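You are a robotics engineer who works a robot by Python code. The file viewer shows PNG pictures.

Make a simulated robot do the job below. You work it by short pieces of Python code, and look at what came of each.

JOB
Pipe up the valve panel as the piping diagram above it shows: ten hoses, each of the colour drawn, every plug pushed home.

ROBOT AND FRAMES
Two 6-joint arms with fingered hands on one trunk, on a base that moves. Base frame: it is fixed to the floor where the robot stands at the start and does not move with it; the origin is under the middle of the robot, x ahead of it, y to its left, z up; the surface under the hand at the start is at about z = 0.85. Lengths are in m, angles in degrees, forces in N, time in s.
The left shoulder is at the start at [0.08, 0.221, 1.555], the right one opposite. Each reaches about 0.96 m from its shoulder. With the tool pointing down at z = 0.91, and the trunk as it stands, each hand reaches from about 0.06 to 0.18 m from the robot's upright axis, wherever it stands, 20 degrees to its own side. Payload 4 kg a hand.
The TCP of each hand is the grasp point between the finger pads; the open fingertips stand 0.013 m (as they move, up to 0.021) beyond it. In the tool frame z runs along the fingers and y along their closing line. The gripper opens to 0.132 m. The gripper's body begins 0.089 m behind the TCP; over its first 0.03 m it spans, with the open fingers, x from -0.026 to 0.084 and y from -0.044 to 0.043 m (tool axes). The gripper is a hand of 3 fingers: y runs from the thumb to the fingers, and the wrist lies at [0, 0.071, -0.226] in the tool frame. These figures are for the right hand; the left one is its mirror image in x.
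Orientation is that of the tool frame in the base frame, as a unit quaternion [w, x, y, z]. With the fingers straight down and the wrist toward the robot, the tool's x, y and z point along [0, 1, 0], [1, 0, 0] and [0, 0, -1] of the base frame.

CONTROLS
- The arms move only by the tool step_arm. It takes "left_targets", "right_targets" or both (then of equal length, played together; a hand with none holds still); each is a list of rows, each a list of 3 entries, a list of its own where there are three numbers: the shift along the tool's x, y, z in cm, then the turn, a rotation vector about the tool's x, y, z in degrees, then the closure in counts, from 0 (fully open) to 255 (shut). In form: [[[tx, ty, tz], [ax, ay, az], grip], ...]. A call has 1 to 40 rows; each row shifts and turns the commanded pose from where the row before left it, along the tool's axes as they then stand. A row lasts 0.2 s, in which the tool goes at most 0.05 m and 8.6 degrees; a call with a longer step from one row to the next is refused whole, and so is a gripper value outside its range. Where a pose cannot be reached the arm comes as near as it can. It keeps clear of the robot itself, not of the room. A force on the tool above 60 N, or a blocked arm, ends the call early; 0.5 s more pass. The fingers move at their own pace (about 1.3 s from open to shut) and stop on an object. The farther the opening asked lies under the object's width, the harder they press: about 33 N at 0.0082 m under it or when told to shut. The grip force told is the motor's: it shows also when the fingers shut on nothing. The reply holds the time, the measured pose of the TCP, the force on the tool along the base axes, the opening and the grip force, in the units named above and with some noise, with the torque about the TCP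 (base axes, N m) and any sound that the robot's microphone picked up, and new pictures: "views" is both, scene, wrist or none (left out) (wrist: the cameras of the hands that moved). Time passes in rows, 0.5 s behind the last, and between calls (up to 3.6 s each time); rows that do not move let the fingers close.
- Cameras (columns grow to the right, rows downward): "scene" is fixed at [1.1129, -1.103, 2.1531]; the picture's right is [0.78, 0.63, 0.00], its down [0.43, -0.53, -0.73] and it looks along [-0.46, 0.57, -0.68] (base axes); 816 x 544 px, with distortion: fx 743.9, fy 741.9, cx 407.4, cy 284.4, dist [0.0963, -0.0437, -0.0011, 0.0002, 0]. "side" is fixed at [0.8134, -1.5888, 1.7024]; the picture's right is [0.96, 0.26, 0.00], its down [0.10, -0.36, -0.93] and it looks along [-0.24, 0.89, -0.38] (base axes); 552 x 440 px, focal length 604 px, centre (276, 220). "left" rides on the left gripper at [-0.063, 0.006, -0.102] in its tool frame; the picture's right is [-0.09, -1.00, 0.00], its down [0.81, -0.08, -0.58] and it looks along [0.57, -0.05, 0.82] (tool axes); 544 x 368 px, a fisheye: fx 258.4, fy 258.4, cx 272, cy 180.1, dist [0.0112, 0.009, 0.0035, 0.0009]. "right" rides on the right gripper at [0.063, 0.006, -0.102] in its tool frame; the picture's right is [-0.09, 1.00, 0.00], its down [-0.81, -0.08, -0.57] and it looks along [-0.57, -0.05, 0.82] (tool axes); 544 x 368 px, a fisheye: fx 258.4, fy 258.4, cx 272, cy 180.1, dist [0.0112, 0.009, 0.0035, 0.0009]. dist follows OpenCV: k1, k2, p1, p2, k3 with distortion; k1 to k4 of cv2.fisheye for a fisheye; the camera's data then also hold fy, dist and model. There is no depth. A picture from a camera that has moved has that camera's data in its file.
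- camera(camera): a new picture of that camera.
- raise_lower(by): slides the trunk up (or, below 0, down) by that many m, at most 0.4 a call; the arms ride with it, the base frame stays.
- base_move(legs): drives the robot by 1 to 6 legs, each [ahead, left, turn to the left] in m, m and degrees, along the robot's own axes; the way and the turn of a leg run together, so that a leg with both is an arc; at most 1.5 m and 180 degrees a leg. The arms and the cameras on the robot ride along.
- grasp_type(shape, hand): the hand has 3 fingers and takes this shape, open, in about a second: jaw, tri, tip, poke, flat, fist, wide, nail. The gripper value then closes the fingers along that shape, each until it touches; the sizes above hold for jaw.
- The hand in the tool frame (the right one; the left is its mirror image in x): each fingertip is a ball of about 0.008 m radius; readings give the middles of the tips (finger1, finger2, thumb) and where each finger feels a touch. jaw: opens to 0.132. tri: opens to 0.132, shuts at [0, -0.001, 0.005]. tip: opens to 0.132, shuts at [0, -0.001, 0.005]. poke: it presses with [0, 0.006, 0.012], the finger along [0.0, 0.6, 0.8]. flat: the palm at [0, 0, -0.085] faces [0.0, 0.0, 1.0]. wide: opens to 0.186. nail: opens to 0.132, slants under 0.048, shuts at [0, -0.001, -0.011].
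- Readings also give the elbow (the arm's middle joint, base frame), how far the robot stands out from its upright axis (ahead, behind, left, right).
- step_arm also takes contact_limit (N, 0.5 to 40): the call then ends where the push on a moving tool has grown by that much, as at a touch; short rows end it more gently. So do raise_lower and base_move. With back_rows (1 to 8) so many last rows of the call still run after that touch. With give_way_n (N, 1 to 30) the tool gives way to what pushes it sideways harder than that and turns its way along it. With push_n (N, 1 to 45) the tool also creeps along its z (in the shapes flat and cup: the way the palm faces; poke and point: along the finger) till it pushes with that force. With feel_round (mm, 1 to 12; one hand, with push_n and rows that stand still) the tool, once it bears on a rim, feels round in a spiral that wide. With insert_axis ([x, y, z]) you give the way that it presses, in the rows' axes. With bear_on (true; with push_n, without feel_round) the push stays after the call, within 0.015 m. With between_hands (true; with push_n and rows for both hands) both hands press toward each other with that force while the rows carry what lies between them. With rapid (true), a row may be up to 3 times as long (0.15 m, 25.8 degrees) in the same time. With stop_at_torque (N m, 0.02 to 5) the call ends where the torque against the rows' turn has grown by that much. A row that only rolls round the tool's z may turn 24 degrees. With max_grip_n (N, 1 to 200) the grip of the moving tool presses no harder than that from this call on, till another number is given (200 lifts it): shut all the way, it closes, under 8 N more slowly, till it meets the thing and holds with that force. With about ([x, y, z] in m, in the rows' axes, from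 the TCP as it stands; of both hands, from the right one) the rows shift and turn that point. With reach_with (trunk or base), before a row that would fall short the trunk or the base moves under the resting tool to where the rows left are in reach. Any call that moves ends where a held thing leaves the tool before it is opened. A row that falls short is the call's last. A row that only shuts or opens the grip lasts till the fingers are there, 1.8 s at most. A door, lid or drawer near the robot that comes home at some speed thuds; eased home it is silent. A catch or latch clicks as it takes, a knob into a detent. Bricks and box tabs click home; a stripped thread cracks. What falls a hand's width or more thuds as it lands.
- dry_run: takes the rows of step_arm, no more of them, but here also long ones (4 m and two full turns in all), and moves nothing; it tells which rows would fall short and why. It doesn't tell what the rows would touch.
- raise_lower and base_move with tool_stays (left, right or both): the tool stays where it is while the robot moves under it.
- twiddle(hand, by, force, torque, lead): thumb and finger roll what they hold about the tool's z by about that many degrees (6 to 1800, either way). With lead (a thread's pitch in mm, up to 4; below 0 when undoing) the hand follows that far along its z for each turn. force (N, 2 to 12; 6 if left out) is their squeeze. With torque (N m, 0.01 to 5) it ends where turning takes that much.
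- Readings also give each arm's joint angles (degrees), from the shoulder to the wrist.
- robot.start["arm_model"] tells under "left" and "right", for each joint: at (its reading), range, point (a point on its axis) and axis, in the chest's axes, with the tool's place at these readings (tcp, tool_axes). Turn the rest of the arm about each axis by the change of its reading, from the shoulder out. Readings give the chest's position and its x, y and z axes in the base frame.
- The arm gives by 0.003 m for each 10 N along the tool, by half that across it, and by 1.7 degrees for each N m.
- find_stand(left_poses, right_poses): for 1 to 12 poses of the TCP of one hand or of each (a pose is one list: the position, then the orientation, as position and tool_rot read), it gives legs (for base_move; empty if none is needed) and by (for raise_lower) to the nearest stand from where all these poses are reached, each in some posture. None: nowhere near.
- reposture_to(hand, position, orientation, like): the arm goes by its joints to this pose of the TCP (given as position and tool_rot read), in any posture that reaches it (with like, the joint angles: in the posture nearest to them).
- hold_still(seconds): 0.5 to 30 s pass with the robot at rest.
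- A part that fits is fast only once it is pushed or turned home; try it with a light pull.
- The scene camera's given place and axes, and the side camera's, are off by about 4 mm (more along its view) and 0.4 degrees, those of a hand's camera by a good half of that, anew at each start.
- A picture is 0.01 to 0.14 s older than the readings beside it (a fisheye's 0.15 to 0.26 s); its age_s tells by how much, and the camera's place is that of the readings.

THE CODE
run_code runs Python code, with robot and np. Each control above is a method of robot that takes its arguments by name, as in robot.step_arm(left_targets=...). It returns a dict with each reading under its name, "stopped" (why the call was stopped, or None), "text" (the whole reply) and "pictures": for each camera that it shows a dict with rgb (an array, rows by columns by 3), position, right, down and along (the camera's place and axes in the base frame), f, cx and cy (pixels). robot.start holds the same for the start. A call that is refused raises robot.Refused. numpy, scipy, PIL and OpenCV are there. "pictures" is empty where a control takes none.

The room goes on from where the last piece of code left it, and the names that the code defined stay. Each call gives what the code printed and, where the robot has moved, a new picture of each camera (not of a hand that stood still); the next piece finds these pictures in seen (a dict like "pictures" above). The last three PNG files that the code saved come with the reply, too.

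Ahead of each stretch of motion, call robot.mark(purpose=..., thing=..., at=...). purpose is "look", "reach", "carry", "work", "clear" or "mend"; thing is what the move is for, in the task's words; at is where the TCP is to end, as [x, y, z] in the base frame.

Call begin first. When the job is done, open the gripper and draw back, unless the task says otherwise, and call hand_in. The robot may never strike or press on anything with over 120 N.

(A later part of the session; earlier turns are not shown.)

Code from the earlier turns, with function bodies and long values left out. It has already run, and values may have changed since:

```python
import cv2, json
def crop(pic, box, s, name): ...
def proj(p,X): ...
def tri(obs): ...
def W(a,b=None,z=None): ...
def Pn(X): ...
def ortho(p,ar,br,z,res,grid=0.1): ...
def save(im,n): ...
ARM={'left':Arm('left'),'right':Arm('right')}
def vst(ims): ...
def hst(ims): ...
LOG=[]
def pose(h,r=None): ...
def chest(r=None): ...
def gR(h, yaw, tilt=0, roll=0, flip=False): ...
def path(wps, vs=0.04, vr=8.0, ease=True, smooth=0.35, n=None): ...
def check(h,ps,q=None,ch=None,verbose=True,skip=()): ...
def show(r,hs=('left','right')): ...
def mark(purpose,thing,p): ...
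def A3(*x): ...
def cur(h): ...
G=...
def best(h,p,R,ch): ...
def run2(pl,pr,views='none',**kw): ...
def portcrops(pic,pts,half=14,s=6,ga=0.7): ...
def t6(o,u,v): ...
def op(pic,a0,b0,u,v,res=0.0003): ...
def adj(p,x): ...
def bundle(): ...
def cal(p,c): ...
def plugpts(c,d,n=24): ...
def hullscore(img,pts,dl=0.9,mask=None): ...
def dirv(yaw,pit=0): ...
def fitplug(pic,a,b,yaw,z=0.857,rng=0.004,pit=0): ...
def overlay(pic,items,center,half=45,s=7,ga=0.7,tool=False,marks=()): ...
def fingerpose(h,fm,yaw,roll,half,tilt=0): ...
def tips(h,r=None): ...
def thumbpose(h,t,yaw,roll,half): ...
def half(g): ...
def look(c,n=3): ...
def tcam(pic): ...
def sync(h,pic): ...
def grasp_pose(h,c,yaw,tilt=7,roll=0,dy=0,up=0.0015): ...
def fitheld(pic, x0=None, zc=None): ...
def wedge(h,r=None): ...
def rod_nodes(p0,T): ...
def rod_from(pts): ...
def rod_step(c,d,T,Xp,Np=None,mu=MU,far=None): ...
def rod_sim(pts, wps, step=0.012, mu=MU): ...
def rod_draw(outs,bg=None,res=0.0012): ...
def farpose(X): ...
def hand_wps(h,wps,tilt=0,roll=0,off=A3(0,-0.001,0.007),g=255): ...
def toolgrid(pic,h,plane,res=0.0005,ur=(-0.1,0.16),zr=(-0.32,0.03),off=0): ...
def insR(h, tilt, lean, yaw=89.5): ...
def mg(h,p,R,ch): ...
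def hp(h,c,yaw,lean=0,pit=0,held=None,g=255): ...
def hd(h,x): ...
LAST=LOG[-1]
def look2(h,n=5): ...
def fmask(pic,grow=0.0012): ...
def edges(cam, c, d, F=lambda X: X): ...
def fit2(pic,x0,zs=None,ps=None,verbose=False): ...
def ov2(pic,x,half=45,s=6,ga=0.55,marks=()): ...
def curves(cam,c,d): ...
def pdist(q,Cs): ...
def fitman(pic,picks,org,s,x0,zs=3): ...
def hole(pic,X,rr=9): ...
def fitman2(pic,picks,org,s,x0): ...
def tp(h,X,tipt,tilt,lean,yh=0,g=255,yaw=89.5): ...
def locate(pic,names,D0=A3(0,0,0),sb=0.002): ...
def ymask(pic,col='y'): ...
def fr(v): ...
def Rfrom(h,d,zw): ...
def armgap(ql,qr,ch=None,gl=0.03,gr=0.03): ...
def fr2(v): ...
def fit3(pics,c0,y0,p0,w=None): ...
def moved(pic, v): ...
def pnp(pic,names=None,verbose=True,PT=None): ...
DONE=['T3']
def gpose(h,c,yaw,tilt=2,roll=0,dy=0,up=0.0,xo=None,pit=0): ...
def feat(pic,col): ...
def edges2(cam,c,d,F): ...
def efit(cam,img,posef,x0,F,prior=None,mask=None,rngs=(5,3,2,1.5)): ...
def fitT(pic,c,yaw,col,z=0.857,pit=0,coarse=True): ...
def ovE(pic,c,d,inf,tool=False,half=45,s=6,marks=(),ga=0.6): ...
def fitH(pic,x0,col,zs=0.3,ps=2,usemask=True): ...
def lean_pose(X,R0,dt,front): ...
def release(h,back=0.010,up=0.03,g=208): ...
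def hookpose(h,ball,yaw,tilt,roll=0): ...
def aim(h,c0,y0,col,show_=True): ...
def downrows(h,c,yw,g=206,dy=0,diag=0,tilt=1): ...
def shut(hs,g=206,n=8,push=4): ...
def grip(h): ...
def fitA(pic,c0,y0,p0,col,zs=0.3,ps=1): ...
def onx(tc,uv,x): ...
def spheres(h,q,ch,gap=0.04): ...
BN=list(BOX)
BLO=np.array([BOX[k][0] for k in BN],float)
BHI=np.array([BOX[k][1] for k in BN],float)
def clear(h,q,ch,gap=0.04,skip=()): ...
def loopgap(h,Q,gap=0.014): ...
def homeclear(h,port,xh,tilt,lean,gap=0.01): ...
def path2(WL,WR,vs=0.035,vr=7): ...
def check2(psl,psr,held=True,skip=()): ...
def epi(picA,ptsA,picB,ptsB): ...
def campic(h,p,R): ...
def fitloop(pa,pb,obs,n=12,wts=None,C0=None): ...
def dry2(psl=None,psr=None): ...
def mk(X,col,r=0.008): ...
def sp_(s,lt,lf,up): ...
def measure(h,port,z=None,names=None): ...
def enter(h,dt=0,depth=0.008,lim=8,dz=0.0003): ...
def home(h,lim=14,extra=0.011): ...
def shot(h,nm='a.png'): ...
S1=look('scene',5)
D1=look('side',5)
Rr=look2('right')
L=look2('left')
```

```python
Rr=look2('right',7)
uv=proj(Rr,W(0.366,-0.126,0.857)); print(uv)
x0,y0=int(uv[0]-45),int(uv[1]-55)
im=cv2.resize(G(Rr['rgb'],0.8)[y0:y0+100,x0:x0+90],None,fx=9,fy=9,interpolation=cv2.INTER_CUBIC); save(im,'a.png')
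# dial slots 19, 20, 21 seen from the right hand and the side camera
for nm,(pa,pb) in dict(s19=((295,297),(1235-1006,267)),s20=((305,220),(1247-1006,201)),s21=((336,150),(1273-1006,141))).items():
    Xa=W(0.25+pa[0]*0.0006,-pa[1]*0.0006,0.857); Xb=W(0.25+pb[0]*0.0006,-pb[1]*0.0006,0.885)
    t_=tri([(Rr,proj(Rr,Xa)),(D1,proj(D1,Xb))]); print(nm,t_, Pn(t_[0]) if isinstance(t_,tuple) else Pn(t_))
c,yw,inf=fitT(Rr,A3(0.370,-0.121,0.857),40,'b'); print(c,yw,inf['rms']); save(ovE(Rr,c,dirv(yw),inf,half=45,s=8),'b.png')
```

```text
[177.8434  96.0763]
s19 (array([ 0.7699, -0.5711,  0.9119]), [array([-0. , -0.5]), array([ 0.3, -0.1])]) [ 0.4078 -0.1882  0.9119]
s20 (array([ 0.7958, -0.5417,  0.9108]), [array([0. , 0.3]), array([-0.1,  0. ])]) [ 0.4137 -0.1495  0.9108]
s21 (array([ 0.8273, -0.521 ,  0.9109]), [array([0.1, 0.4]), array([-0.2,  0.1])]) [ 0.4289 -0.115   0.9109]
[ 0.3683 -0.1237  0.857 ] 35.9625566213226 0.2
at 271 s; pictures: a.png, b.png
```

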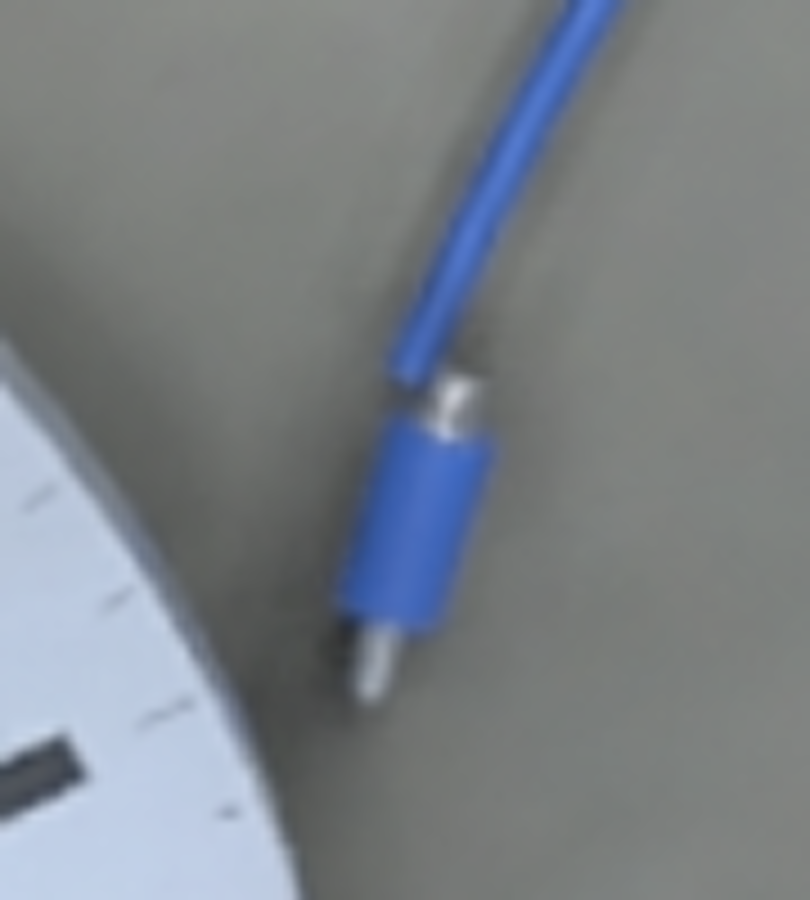

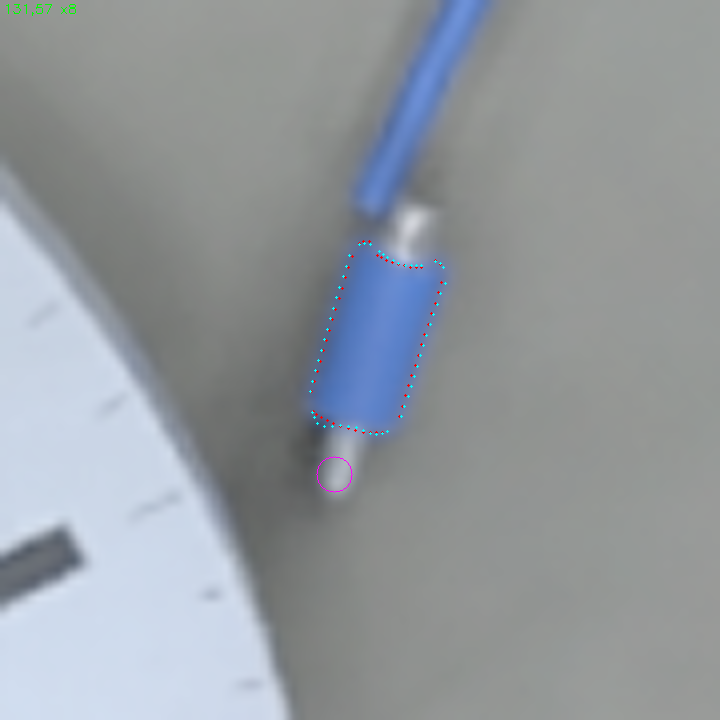

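```python
DIALC=A3(0.552,-0.189,0.911)
def dialgap(h,Q,gap=0.03):
    b_=(9,)
    for i,q in enumerate(Q):
        S,N=spheres(h,q,chest(),gap); rho=np.hypot(S[:,0]-DIALC[0],S[:,1]-DIALC[1])
        d=np.minimum(np.hypot(np.maximum(0,rho-0.170),np.maximum(0,S[:,2]-0.911)),np.hypot(np.maximum(0,rho-0.152),np.maximum(0,S[:,2]-0.955)))-S[:,3]
        if d.min()<b_[0]: b_=(round(float(d.min()),3),N[d.argmin()],i)
    return b_
for yw_ in(180,195,210):
  for b_ in(-0.097,-0.12,-0.14):
    out=[]
    for ro_ in(-1,-5):
        p_,R_=gpose('left',A3(-0.291,b_,0.857),yw_,1,ro_); q_=best('left',p_,R_,chest())
        out.append(None if q_ is None else (int(ARM['left'].margin(q_)),clear('left',q_,chest(),0.028)))
    print(yw_,b_,out)
D0=list(DONE); DONE+=['T8','T6','B4']
for ln in(3,5,7,9):
    print('B7 R',ln,[homeclear('right','B7',[-6.5,-1,7.5,0,0],t_,ln) for t_ in(4,6,8)])
DONE[:]=D0
```

```text
180 -0.097 [None, (20, (-0.0391, 'wrist', 'T1'))]
180 -0.12 [(15, (-0.037, 'wrist', 'T1')), (13, (-0.0206, 'wrist', 'T1'))]
180 -0.14 [(10, (-0.018, 'wrist', 'T1')), (10, (-0.0014, 'wrist', 'T1'))]
195 -0.097 [None, (21, (-0.0405, 'wrist', 'topblk'))]
195 -0.12 [(16, (-0.0334, 'wrist', 'topblk')), (14, (-0.0186, 'wrist', 'T1'))]
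195 -0.14 [(10, (-0.0149, 'wrist', 'T1')), (11, (-0.001, 'wrist', 'T1'))]
210 -0.097 [None, (22, (-0.0364, 'wrist', 'topblk'))]
210 -0.12 [(17, (-0.0246, 'wrist', 'topblk')), (15, (-0.0152, 'wrist', 'topblk'))]
210 -0.14 [(12, (-0.0074, 'wrist', 'topblk')), (12, (0.0045, 'wrist', 'topblk'))]
B7 R 3 [(21, (-0.0072, 'hand', 'T6')), (22, (-0.0056, 'hand', 'T6')), (22, (-0.0035, 'hand', 'T6'))]
B7 R 5 [(22, (-0.0034, 'flange', 'T7')), (22, (-0.0017, 'hand', 'T6')), (23, (0.0003, 'hand', 'T6'))]
B7 R 7 [(22, (-0.0044, 'flange', 'T7')), (23, (0.0005, 'flange', 'T7')), (24, (0.0042, 'hand', 'T6'))]
B7 R 9 [(23, (-0.0049, 'flange', 'T7')), (24, (0.0002, 'flange', 'T7')), (25, (0.0054, 'flange', 'T7'))]
at 271 s; pictures: none, as the robot has not moved
```

```python
rows0,wp0=release('left',back=0.012,up=0.03,g=216)
hk0=hookpose('left',A3(-0.287,-0.073,0.8612),88,15,-5); hk1=hookpose('left',A3(-0.281,-0.146,0.8612),92,15,-5)
wl=wp0+[(A3(-0.03,-0.15,1.02),insR('left',6,14),225),(A3(-0.15,-0.19,1.085),insR('left',8,20),255),(A3(-0.27,-0.13,1.0),insR('left',13,10),255),(hk0[0]+A3(0,-0.004,0.03),hk0[1],255)]
psl=rows0+path(wp0+wl[2:],vs=0.038)+path([wl[-1],hk0],vs=0.012,ease=False)
def cage(h,X,yaw,z=0.8605,g=206,tilt=3,roll=0):
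    R=gR(h,yaw,tilt,roll); return (A3(X[0],X[1],z)-R@A3(0,0,0.005),R,g)
cg0=cage('right',(0.331,-0.1525),27,roll=-2)
hv=(cg0[0]+A3(-0.006,0,0.045),cg0[1],200)
psr=path([cur('right'),(A3(0.315,-0.15,0.98),gR('right',40,3,8),215),hv],vs=0.03)+path([hv,(cg0[0]+A3(0,0,0.016),cg0[1],200)],vs=0.012,ease=False)
ol,orr=check2(psl,psr,held=False,skip=('B6','dial')); print(dialgap('right',orr['Q'],0.028)); print(len(psl),len(psr))
o_=check('right',[cg0],q=orr['Q'][-1],skip=('dial',)); print(dialgap('right',o_['Q'],0.028))
o_=check('left',[hk0,hk1],q=ol['Q'][-1])
dry2(psl,psr)
```

```text
left n 23 ikerr 0.0000 margin 4.3@10 [ -14.   -2.  115.  -23. -111.  -82.] maxstep 16 clear -0.004 flange-T6@0 end [  2.  14.  59. -39. -62. -73.]
right n 12 ikerr 0.0000 margin 1.9@5 [   9.   10.   82.  -28. -113.  -50.] maxstep 9 clear -0.002 wrist-T10@11 end [   9.   19.   53.  -26. -106.  -34.]
arms ((np.float64(0.092), 'wrist', 'wrist'), 4) loops (0.006, 'tip', 'h3', 12, array([-0.175, -0.141,  1.046])) (0.283, 'wrist', 'h3', 11, array([-0.028, -0.076,  0.933]))
left row max 3.7 cm 4.5 deg; right row max 2.6 cm 7.0 deg; 
(0.023, 'finger', 11)
23 12
right n 1 ikerr 0.0000 margin 12.9@0 [   9.   21.   47.  -26. -102.  -32.] maxstep 6 clear -0.004 wrist-T10@0 end [   9.   21.   47.  -26. -102.  -32.]
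(0.022, 'finger', 0)
left n 2 ikerr 0.0000 margin 47.1@1 [  1.   1.  75. -39. -68. -71.] maxstep 15 clear 0.033 wrist-T1@0 end [  1.   1.  75. -39. -68. -71.]
dry: every row is in reach
at 271 s; pictures: scene, side
```

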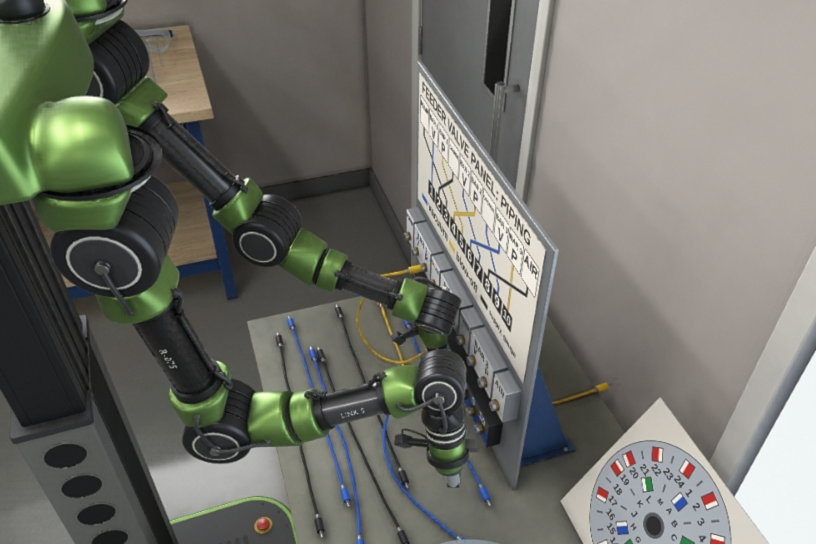

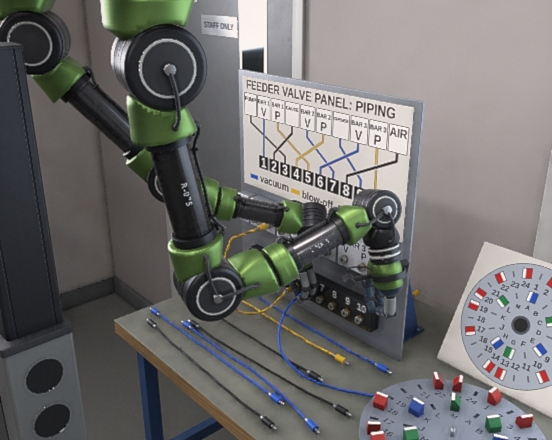

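```python
for X_ in((0.32,-0.16),(0.315,-0.17),(0.31,-0.18),(0.325,-0.175)):
    out=[]
    for yw_ in(25,35,45):
        p_,R_=gpose('right',A3(*X_,0.857),yw_,1,1); q_=best('right',p_,R_,chest())
        out.append(None if q_ is None else (int(ARM['right'].margin(q_)),clear('right',q_,chest(),0.028,skip=('dial',)),dialgap('right',[q_],0.028)[0]))
    print(X_,out)
wl=wp0+[(A3(-0.03,-0.15,1.02),insR('left',6,16),225),(A3(-0.15,-0.205,1.085),insR('left',9,25),255),(A3(-0.275,-0.14,1.0),insR('left',13,10),255),(hk0[0]+A3(0,-0.004,0.03),hk0[1],255)]
psl=rows0+path(wl,vs=0.038)+path([wl[-1],hk0],vs=0.012,ease=False)
cg0=cage('right',(0.331,-0.1525),27,roll=4,tilt=5)
hv=(cg0[0]+A3(-0.006,0,0.045),cg0[1],200)
psr=path([cur('right'),(A3(0.315,-0.15,0.98),gR('right',40,5,14),215),hv],vs=0.03)+path([hv,(cg0[0]+A3(0,0,0.016),cg0[1],200)],vs=0.012,ease=False)
ol,orr=check2(psl,psr,held=False,skip=('B6','dial')); print(dialgap('right',orr['Q'],0.028)); print(len(psl),len(psr)); print([c_ for c_ in ol['C'][:8]])
o_=check('right',[cg0],q=orr['Q'][-1],skip=('dial',)); print(dialgap('right',o_['Q'],0.028))
```

```text
(0.32, -0.16) [(12, (0.0099, 'wrist', 'T10'), 0.038), (14, (0.0172, 'wrist', 'T10'), 0.03), (18, (0.0266, 'wrist', 'T10'), 0.022)]
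(0.315, -0.17) [(10, (0.0192, 'wrist', 'T10'), 0.044), (13, (0.0271, 'wrist', 'T10'), 0.036), (17, (0.0366, 'wrist', 'T10'), 0.027)]
(0.31, -0.18) [(9, (0.029, 'wrist', 'T10'), 0.051), (12, (0.0371, 'wrist', 'T10'), 0.042), (16, (0.0467, 'wrist', 'T10'), 0.034)]
(0.325, -0.175) [(11, (0.0251, 'wrist', 'T10'), 0.035), (14, (0.032, 'wrist', 'T10'), 0.026), (17, (0.0412, 'wrist', 'T10'), 0.018)]
left n 24 ikerr 0.0000 margin 6.1@10 [ -14.   -4.  116.  -19. -109.  -80.] maxstep 16 clear -0.004 flange-T6@0 end [  2.  14.  59. -39. -62. -73.]
right n 11 ikerr 0.0000 margin 6.0@5 [  10.    9.   80.  -25. -109.  -44.] maxstep 9 clear 0.024 wrist-T10@10 end [  10.   14.   62.  -24. -103.  -34.]
arms ((np.float64(0.095), 'wrist', 'wrist'), 4) loops (0.011, 'wrist', 'h3', 23, array([-0.171, -0.133,  1.054])) (0.291, 'wrist', 'h3', 10, array([-0.028, -0.076,  0.933]))
left row max 3.6 cm 5.0 deg; right row max 2.9 cm 7.8 deg; 
(0.022, 'finger', 10)
24 11
[(-0.0036, 'flange', 'T6'), (-0.0036, 'flange', 'T6'), (-0.0036, 'flange', 'T6'), (0.005, 'flange', 'T6'), (0.0188, 'hand', 'T5'), (0.0444, 'hand', 'T5'), (0.0746, 'tip', 'B5'), (0.0828, 'finger', 'T3')]
right n 1 ikerr 0.0000 margin 15.2@0 [  10.   15.   57.  -24. -100.  -33.] maxstep 5 clear 0.021 wrist-T10@0 end [  10.   15.   57.  -24. -100.  -33.]
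(0.021, 'finger', 0)
at 271 s; pictures: none, as the robot has not moved
```

```python
assert dry2(psl,psr)
mark('mend','blue hose: draw the fallen plug away from the dial; left hand on to the yellow hose',cg0[0])
r=run2(psl,psr); show(r)
```

```text
dry: every row is in reach
left p [-0.2932 -0.0624  0.8685] F [-0.2653  0.7808 -0.1   ] M [ 0.0078 -0.0306 -0.04  ] gap 0.0 gf 18.4 q [  1.8  12.2  61.4 -38.6 -62.2 -73.3]
right p [ 0.3285 -0.1536  0.8813] F [-0.1438 -0.3306 -0.1   ] M [ 0.0361 -0.0006  0.    ] gap 0.0273 gf 0.0 q [   9.9   13.1   63.3  -24.5 -103.3  -34.6]
t 276.8 chest [-0.006  -0.6345  1.5856] {'stopped': None, "left joints allow a turn about the tool's z of": [60.0, -270.0], "right joints allow a turn about the tool's z of": [220.0, -130.0]}
at 277 s; pictures: scene, right, left, side
```

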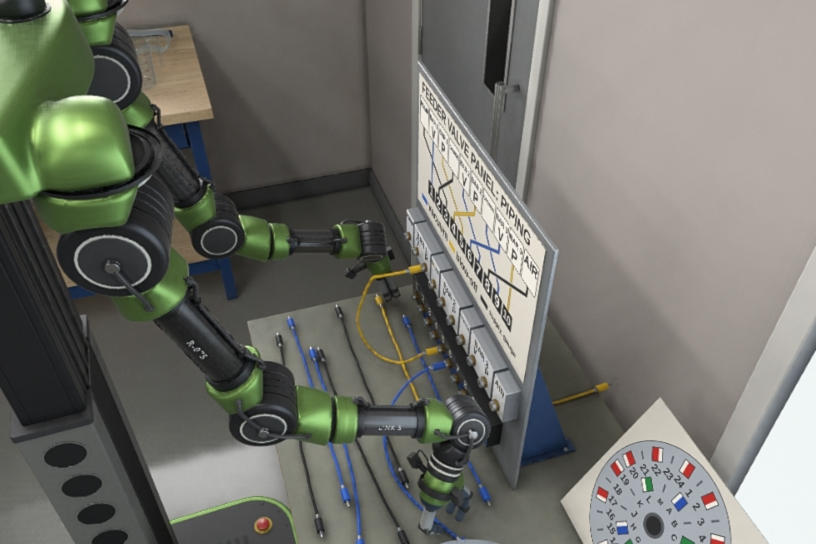

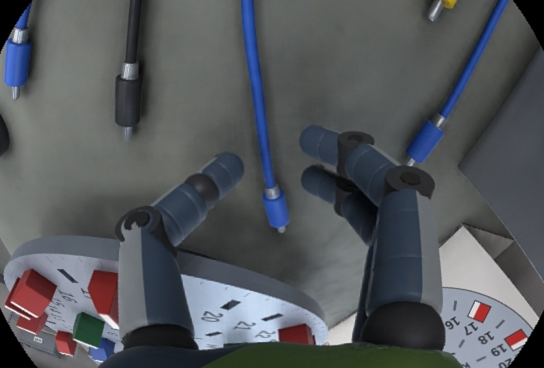

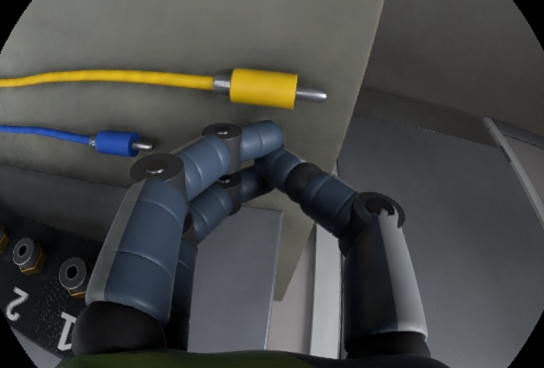

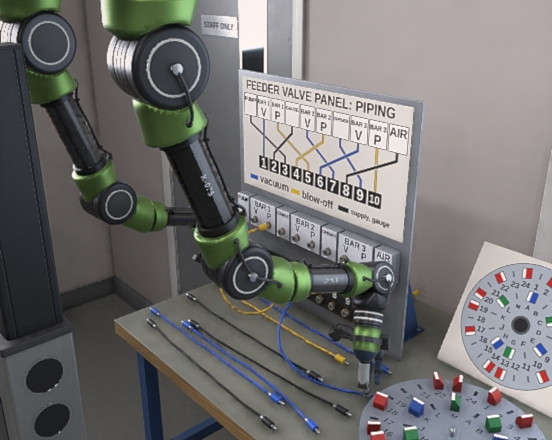

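```python
Rr=look2('right'); L=look2('left'); sync('right',Rr); sync('left',L)
c,yw,inf=fitT(Rr,A3(0.3683,-0.1237,0.857),36,'b'); print(c,yw,inf['rms'])
cl,yl,infl=fitT(L,A3(-0.291,-0.097,0.857),180,'y'); print(cl,yl,infl['rms'],tips('left'))
save(hst([cv2.resize(G(L['rgb']),None,fx=1.5,fy=1.5),cv2.resize(G(Rr['rgb']),None,fx=1.5,fy=1.5)]),'c.png')
save(hst([ovE(Rr,c,dirv(yw),inf,half=70,s=6),ovE(L,cl,dirv(yl),infl,half=70,s=6)]),'a.png'); print(tips('right'))
```

```text
[ 0.3748 -0.1315  0.857 ] 31.858839674776164 0.31
[-0.2883 -0.0955  0.857 ] 178.63315017182953 0.22 [[-0.291  -0.0736  0.8626]
 [-0.29   -0.0501  0.8681]
 [-0.2947 -0.0627  0.8663]]
[[ 0.308  -0.1395  0.8769]
 [ 0.3292 -0.128   0.8778]
 [ 0.3392 -0.1737  0.876 ]]
at 277 s; pictures: c.png, a.png
```

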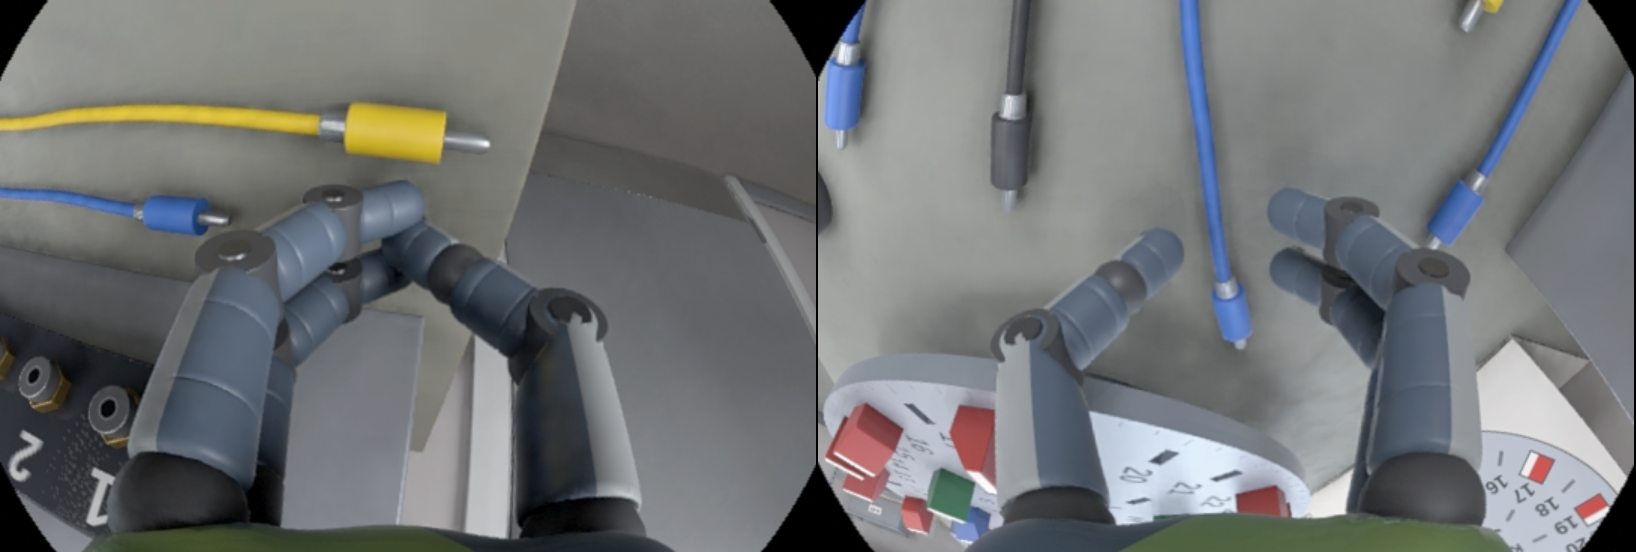

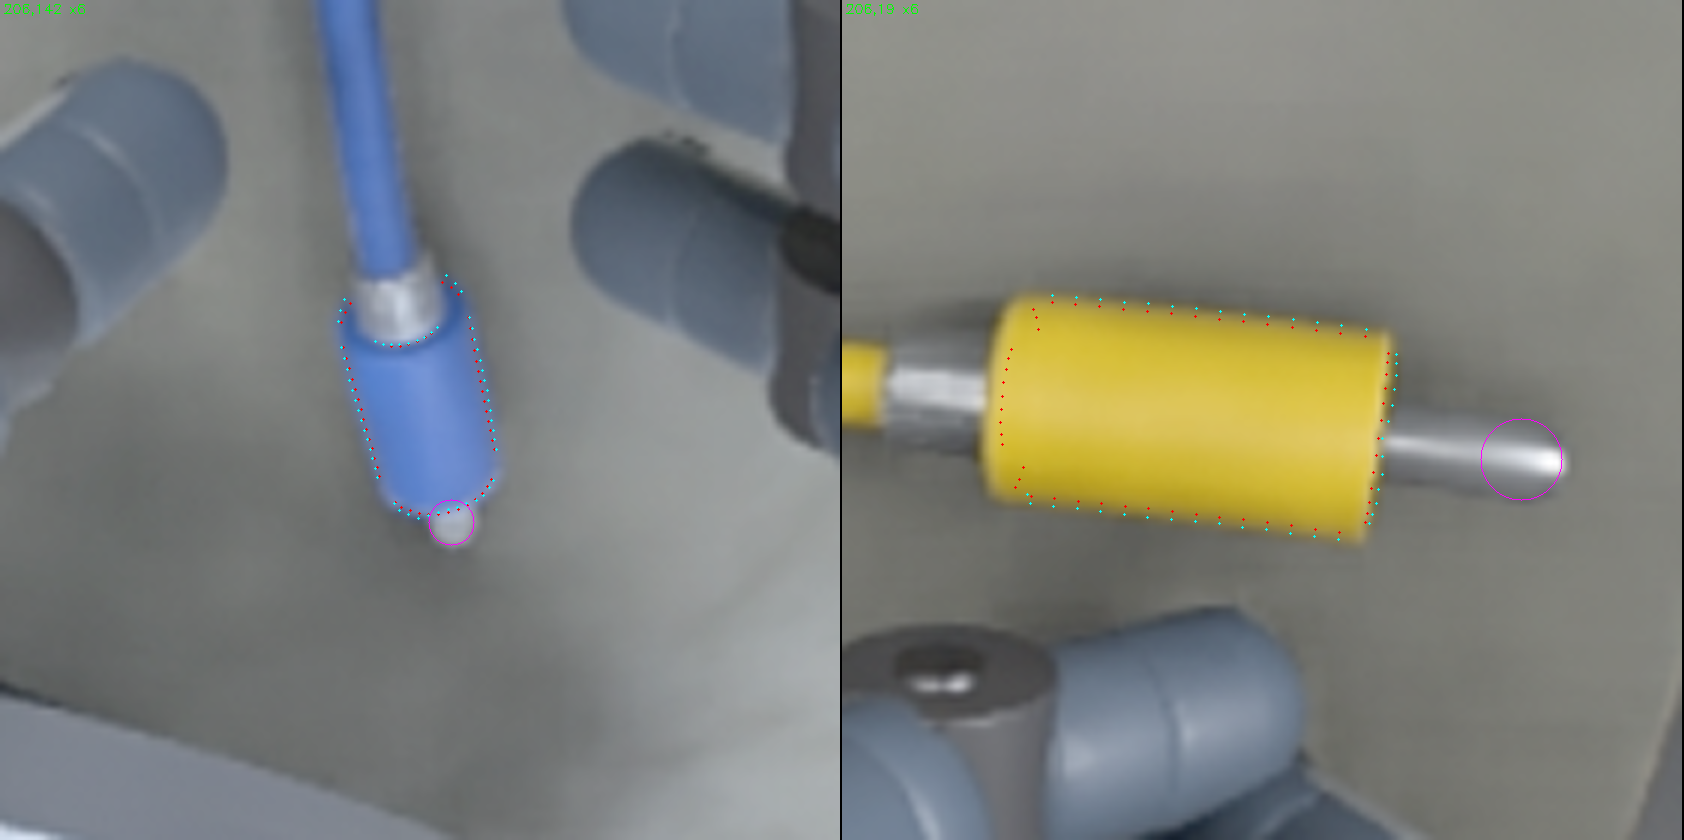

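```python
cg0=cage('right',(0.332,-0.1545),27,roll=4,tilt=5,g=215)
cg1=(cg0[0],cg0[1],240); cg2=cage('right',(0.293,-0.183),30,roll=3,tilt=4,g=240)
psr=path([cur('right'),cg0],vs=0.008,ease=False)+[cg1,cg1]+path([cg1,cg2],vs=0.012)+[(cg2[0],cg2[1],222),(cg2[0]+A3(0,0,0.003),cg2[1],204)]
hk0=hookpose('left',A3(-0.287,-0.078,0.8612),88,15,-5); hk1=hookpose('left',A3(-0.278,-0.146,0.8612),94,15,-5)
psl=path([cur('left'),hk0,hk1],vs=0.009)
ol,orr=check2(psl,psr,held=False,skip=('dial',)); print(dialgap('right',orr['Q'],0.028),len(psl),len(psr))
mark('mend','blue hose: draw the fallen plug away from the dial; yellow plug out from the panel',cg2[0])
r=run2(psl,psr); show(r)
```

```text
left n 11 ikerr 0.0000 margin 45.4@10 [ -0.   1.  74. -39. -70. -68.] maxstep 2 clear 0.037 wrist-T1@0 end [ -0.   1.  74. -39. -70. -68.]
right n 13 ikerr 0.0000 margin 11.1@12 [   6.    9.   66.  -24. -104.  -33.] maxstep 3 clear 0.023 wrist-T10@1 end [   6.    9.   66.  -24. -104.  -33.]
arms ((np.float64(0.212), 'shoulder', 'shoulder'), 0) loops (0.008, 'wrist', 'h3', 3, array([-0.173, -0.137,  1.051])) (0.255, 'wrist', 'h3', 11, array([-0.028, -0.076,  0.933]))
left row max 0.8 cm 0.7 deg; right row max 0.9 cm 0.7 deg; 
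(0.02, 'finger', 1) 11 13
left p [-0.2867 -0.1362  0.8689] F [ 0.4502  0.4091 -0.5   ] M [ 0.0276 -0.006   0.02  ] gap 0.0 gf 18.3 q [  0.1   1.3  75.  -38.6 -69.9 -68.7]
right p [ 0.293  -0.1809  0.8701] F [-0.1083  0.1681 -0.2   ] M [ 0.0163 -0.0252  0.02  ] gap 0.0265 gf 0.1 q [   5.5    8.8   66.8  -23.7 -104.5  -33.4]
t 281.3 chest [-0.0072 -0.6352  1.5841] {'stopped': None, "left joints allow a turn about the tool's z of": [70.0, -260.0], "right joints allow a turn about the tool's z of": [210.0, -130.0]}
at 281 s; pictures: scene, right, left, side
```

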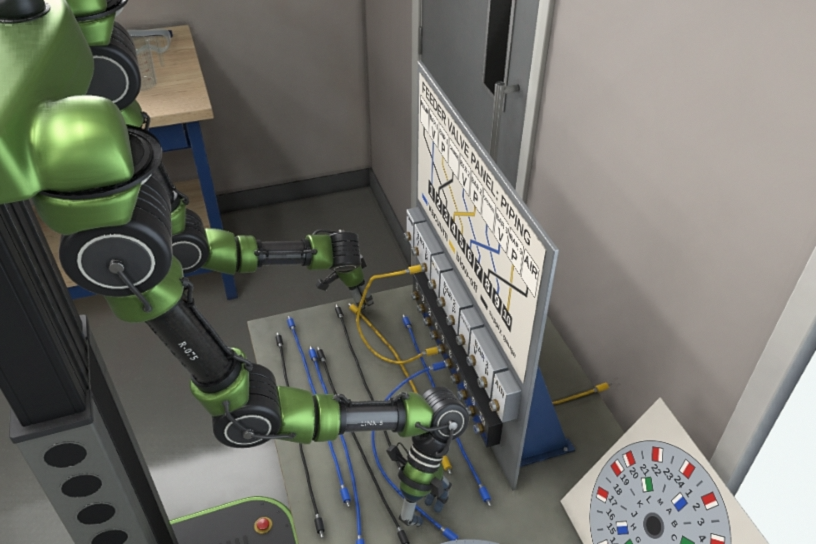

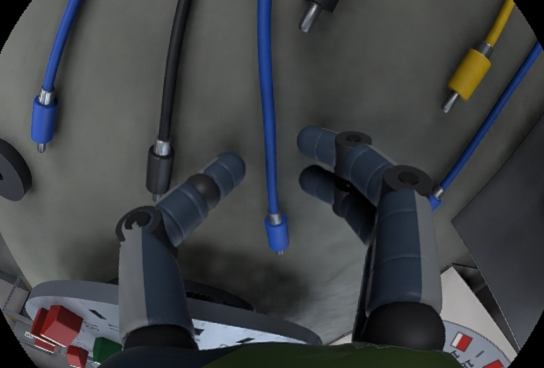

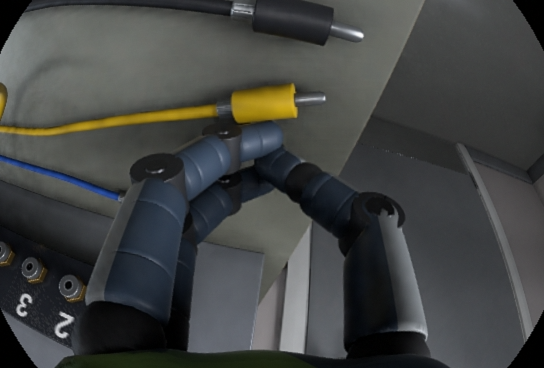

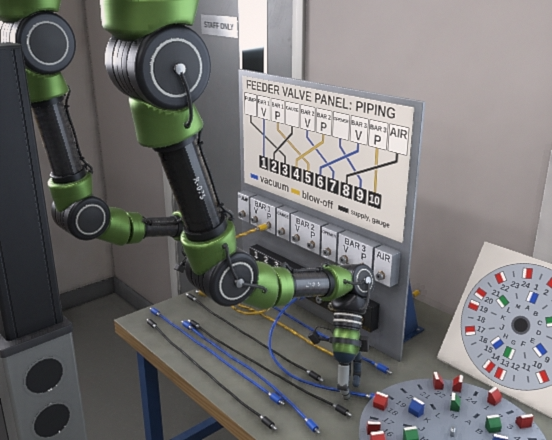

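```python
Rr=look2('right'); L=look2('left'); sync('right',Rr); sync('left',L); S1=look('scene',3)
save(hst([cv2.resize(G(L['rgb']),None,fx=1.5,fy=1.5),cv2.resize(G(Rr['rgb']),None,fx=1.5,fy=1.5)]),'c.png')
save(vst([hst([G(ortho(L,(-0.36,-0.1),(-0.28,-0.05),0.857,0.0005,0.05),0.7),G(ortho(Rr,(0.16,0.42),(-0.28,-0.05),0.857,0.0005,0.05),0.7)]),G(ortho(S1,(-0.36,0.42),(-0.42,0.0),0.855,0.0007),0.8)]),'a.png')
```

```text
at 281 s; pictures: c.png, a.png
```

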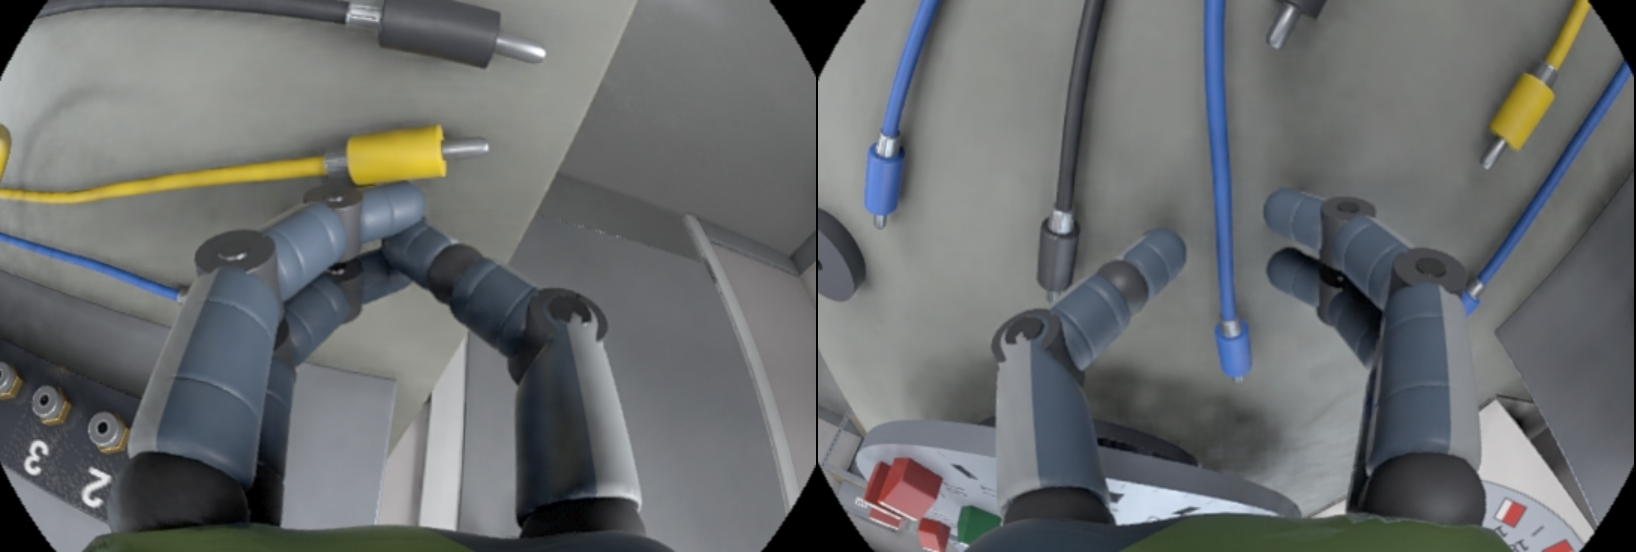

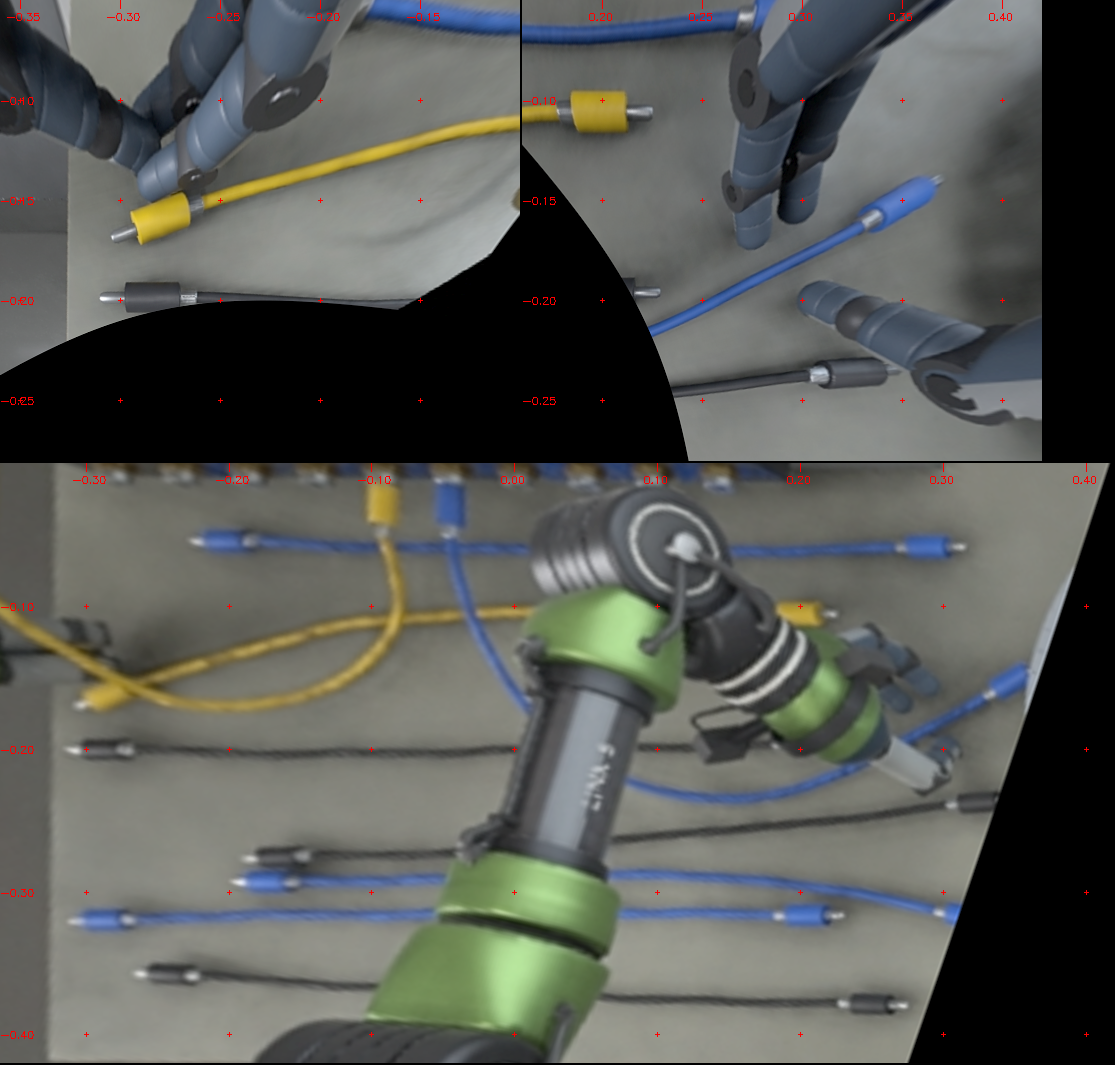

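```python
c,yw,im=aim('right',(0.35,-0.15),28,'b')
cl,yl,iml=aim('left',(-0.28,-0.159),198,'y')
im2=cv2.resize(G(Rr['rgb']),None,fx=2,fy=2)
for t_ in np.radians(np.arange(120,240,3)):
    uv=proj(Rr,W(DIALC+0.17*A3(np.cos(t_),np.sin(t_),0))); cv2.circle(im2,tuple(int(v) for v in uv*2+0.5),2,(255,0,0),-1)
save(im2,'b.png'); save(hst([im,iml]),'a.png')
for dyw in(0,-4,-8):
    p_,R_=gpose('right',c,yw+dyw,1,1); q_=best('right',p_,R_,chest())
    print(dyw,int(ARM['right'].margin(q_)),clear('right',q_,chest(),0.024,skip=('dial',)),dialgap('right',[q_],0.024))
for ro_ in(-1,-3):
    p_,R_=gpose('left',cl,yl,1,ro_); q_=best('left',p_,R_,chest()); print(q_,int(ARM['left'].margin(q_)),clear('left',q_,chest(),0.024),loopgap('left',[q_]))
for ln in(15,20,25): print('T8',ln,homeclear('right','T8',[-6.5,-1,7.5,0,0],2,ln))
```

```text
right plug [ 0.3464 -0.1523  0.857 ] 30.7 bloom 0.34 rms 0.27 tool [-61.   -2.6  16. ]
left plug [-0.2839 -0.1609  0.857 ] 201.2 bloom 0.97 rms 0.14 tool [-27.8   0.1   4.2]
0 15 (0.0131, 'wrist', 'T10') (0.007, 'finger', 0)
-4 14 (0.0122, 'wrist', 'T10') (0.01, 'finger', 0)
-8 13 (0.0121, 'wrist', 'T10') (0.013, 'finger', 0)
[   7.8159   20.3977   48.6578    7.5585 -107.3993   12.9174] 7 (0.0049, 'wrist', 'T1') (0.036, 'cam', 'h3', 0, array([-0.174, -0.164,  0.997]))
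[   7.5938   18.4154   52.0847    7.3061 -106.8518   13.2233] 8 (0.0119, 'wrist', 'T1') (0.033, 'cam', 'h3', 0, array([-0.174, -0.167,  0.991]))
T8 15 (5, (0.0093, 'finger', 'topblk'))
T8 20 (5, (0.0093, 'finger', 'topblk'))
T8 25 (6, (0.0093, 'finger', 'topblk'))
at 281 s; pictures: b.png, a.png
```

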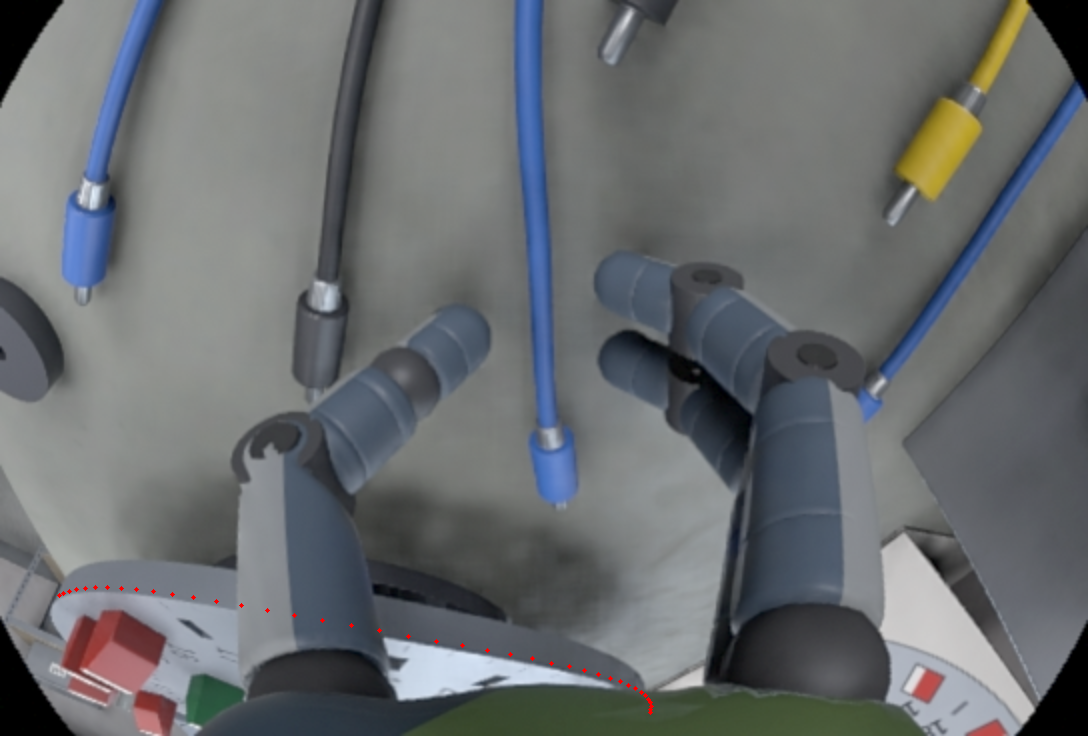

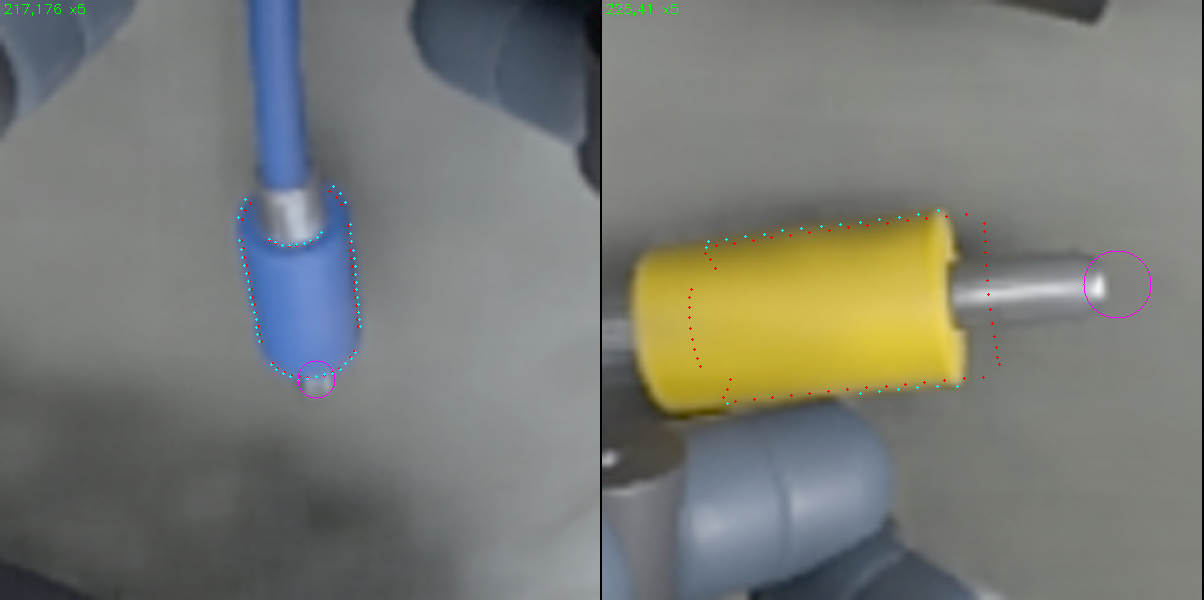

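```python
pg,Rg=gpose('right',c,yw-4,1,2,up=0.008,xo=0.008)
psr=path([cur('right'),(pg,Rg,208)],vs=0.014)
cl=A3(-0.280,-0.1595,0.857); ph,Rh=gpose('left',cl,200,2,-7,up=0.026)
p0,R0,_=cur('left')
psl=path([cur('left'),(p0+A3(0,0.006,0.022),gR('left',100,13,-6),250),(ph+A3(0,0.006,0.004),gR('left',150,10,-7),225),(ph,Rh,206)],vs=0.02)
ol,orr=check2(psl,psr,held=False,skip=('dial',)); print(dialgap('right',orr['Q'],0.025),len(psl),len(psr))
if dry2(psl,psr) and ol['margin']>1.5 and ol['clear']>0.003:
    mark('reach','blue hose, free plug; yellow hose, left plug',pg)
    r=run2(psl,psr); show(r)
```

```text
left n 16 ikerr 0.0000 margin 4.1@13 [   5.   13.   65.    1. -111.    9.] maxstep 7 clear 0.029 wrist-topblk@14 end [   6.   13.   65.    6. -111.   15.]
right n 6 ikerr 0.0000 margin 11.0@0 [   6.   10.   65.  -24. -104.  -34.] maxstep 3 clear 0.017 wrist-T10@5 end [  12.   18.   54.  -24. -102.  -37.]
arms ((np.float64(0.212), 'shoulder', 'shoulder'), 0) loops (0.001, 'cam', 'h3', 11, array([-0.174, -0.164,  0.997])) (0.258, 'wrist', 'h3', 0, array([-0.028, -0.076,  0.933]))
left row max 1.3 cm 7.7 deg; right row max 1.3 cm 1.1 deg; 
(0.011, 'finger', 5) 16 6
dry: every row is in reach
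left p [-0.2746 -0.1577  0.8892] F [ 0.1868 -0.4745  0.4   ] M [-0.0252 -0.0163  0.    ] gap 0.0229 gf 0.0 q [   6.3   12.4   66.3    5.9 -110.9   14.3]
right p [ 0.3409 -0.1553  0.8713] F [0.0299 0.1382 0.2   ] M [ 0.0054 -0.0084  0.02  ] gap 0.0251 gf 0.0 q [  12.4   17.3   55.3  -23.9 -102.5  -37.4]
t 284.9 chest [-0.0045 -0.6331  1.5853] {'stopped': None, "left joints allow a turn about the tool's z of": [190.0, -160.0], "right joints allow a turn about the tool's z of": [220.0, -130.0]}
at 285 s; pictures: scene, right, left, side
```

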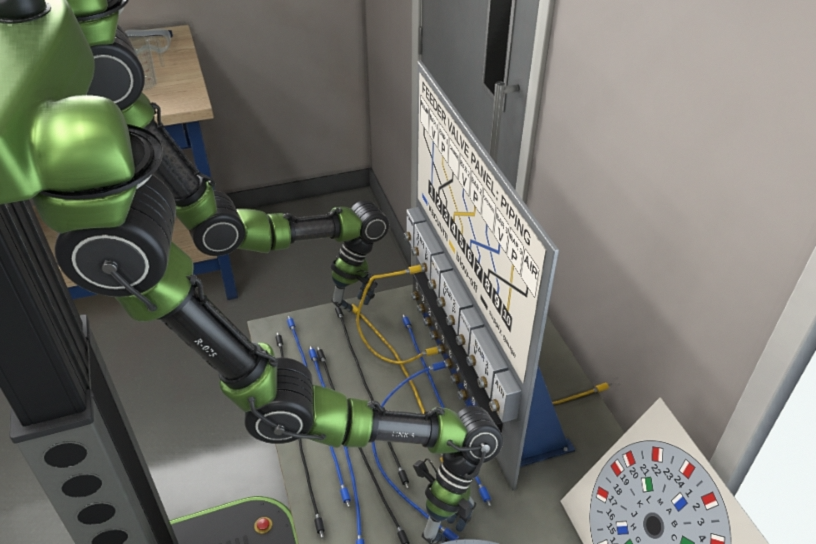

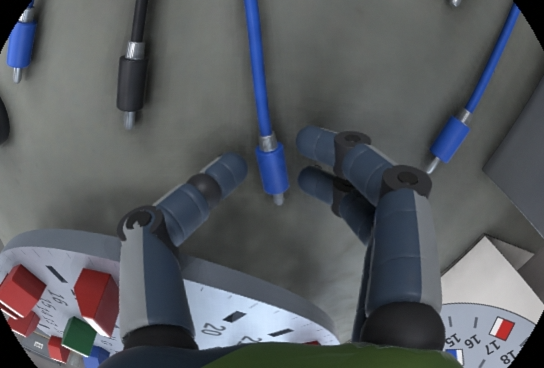

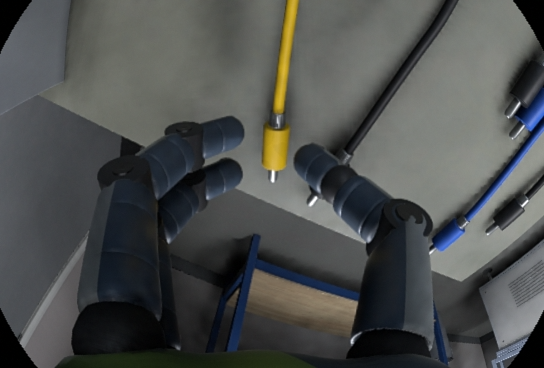

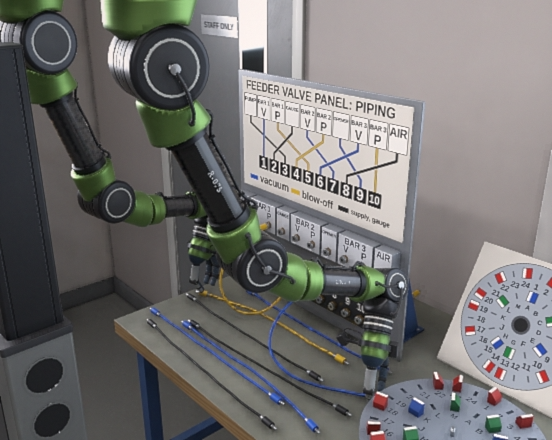

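```python
c,yw,im=aim('right',c,yw,'b')
cl,yl,iml=aim('left',cl,200,'y')
save(hst([im,iml]),'a.png'); print(tips('right'),tips('left'))
```

```text
right plug [ 0.3479 -0.1515  0.857 ] 30.9 bloom 0.52 rms 0.3 tool [-8.3 -0.9 14.5]
left plug [-0.2817 -0.1604  0.857 ] 201.7 bloom 0.6 rms 0.19 tool [ 7.9 -4.2 32.6]
[[ 0.321  -0.1426  0.8666]
 [ 0.343  -0.1315  0.8671]
 [ 0.3513 -0.1748  0.8667]] [[-0.2706 -0.1345  0.8863]
 [-0.2932 -0.1424  0.8859]
 [-0.268  -0.1764  0.8828]]
at 285 s; pictures: a.png
```

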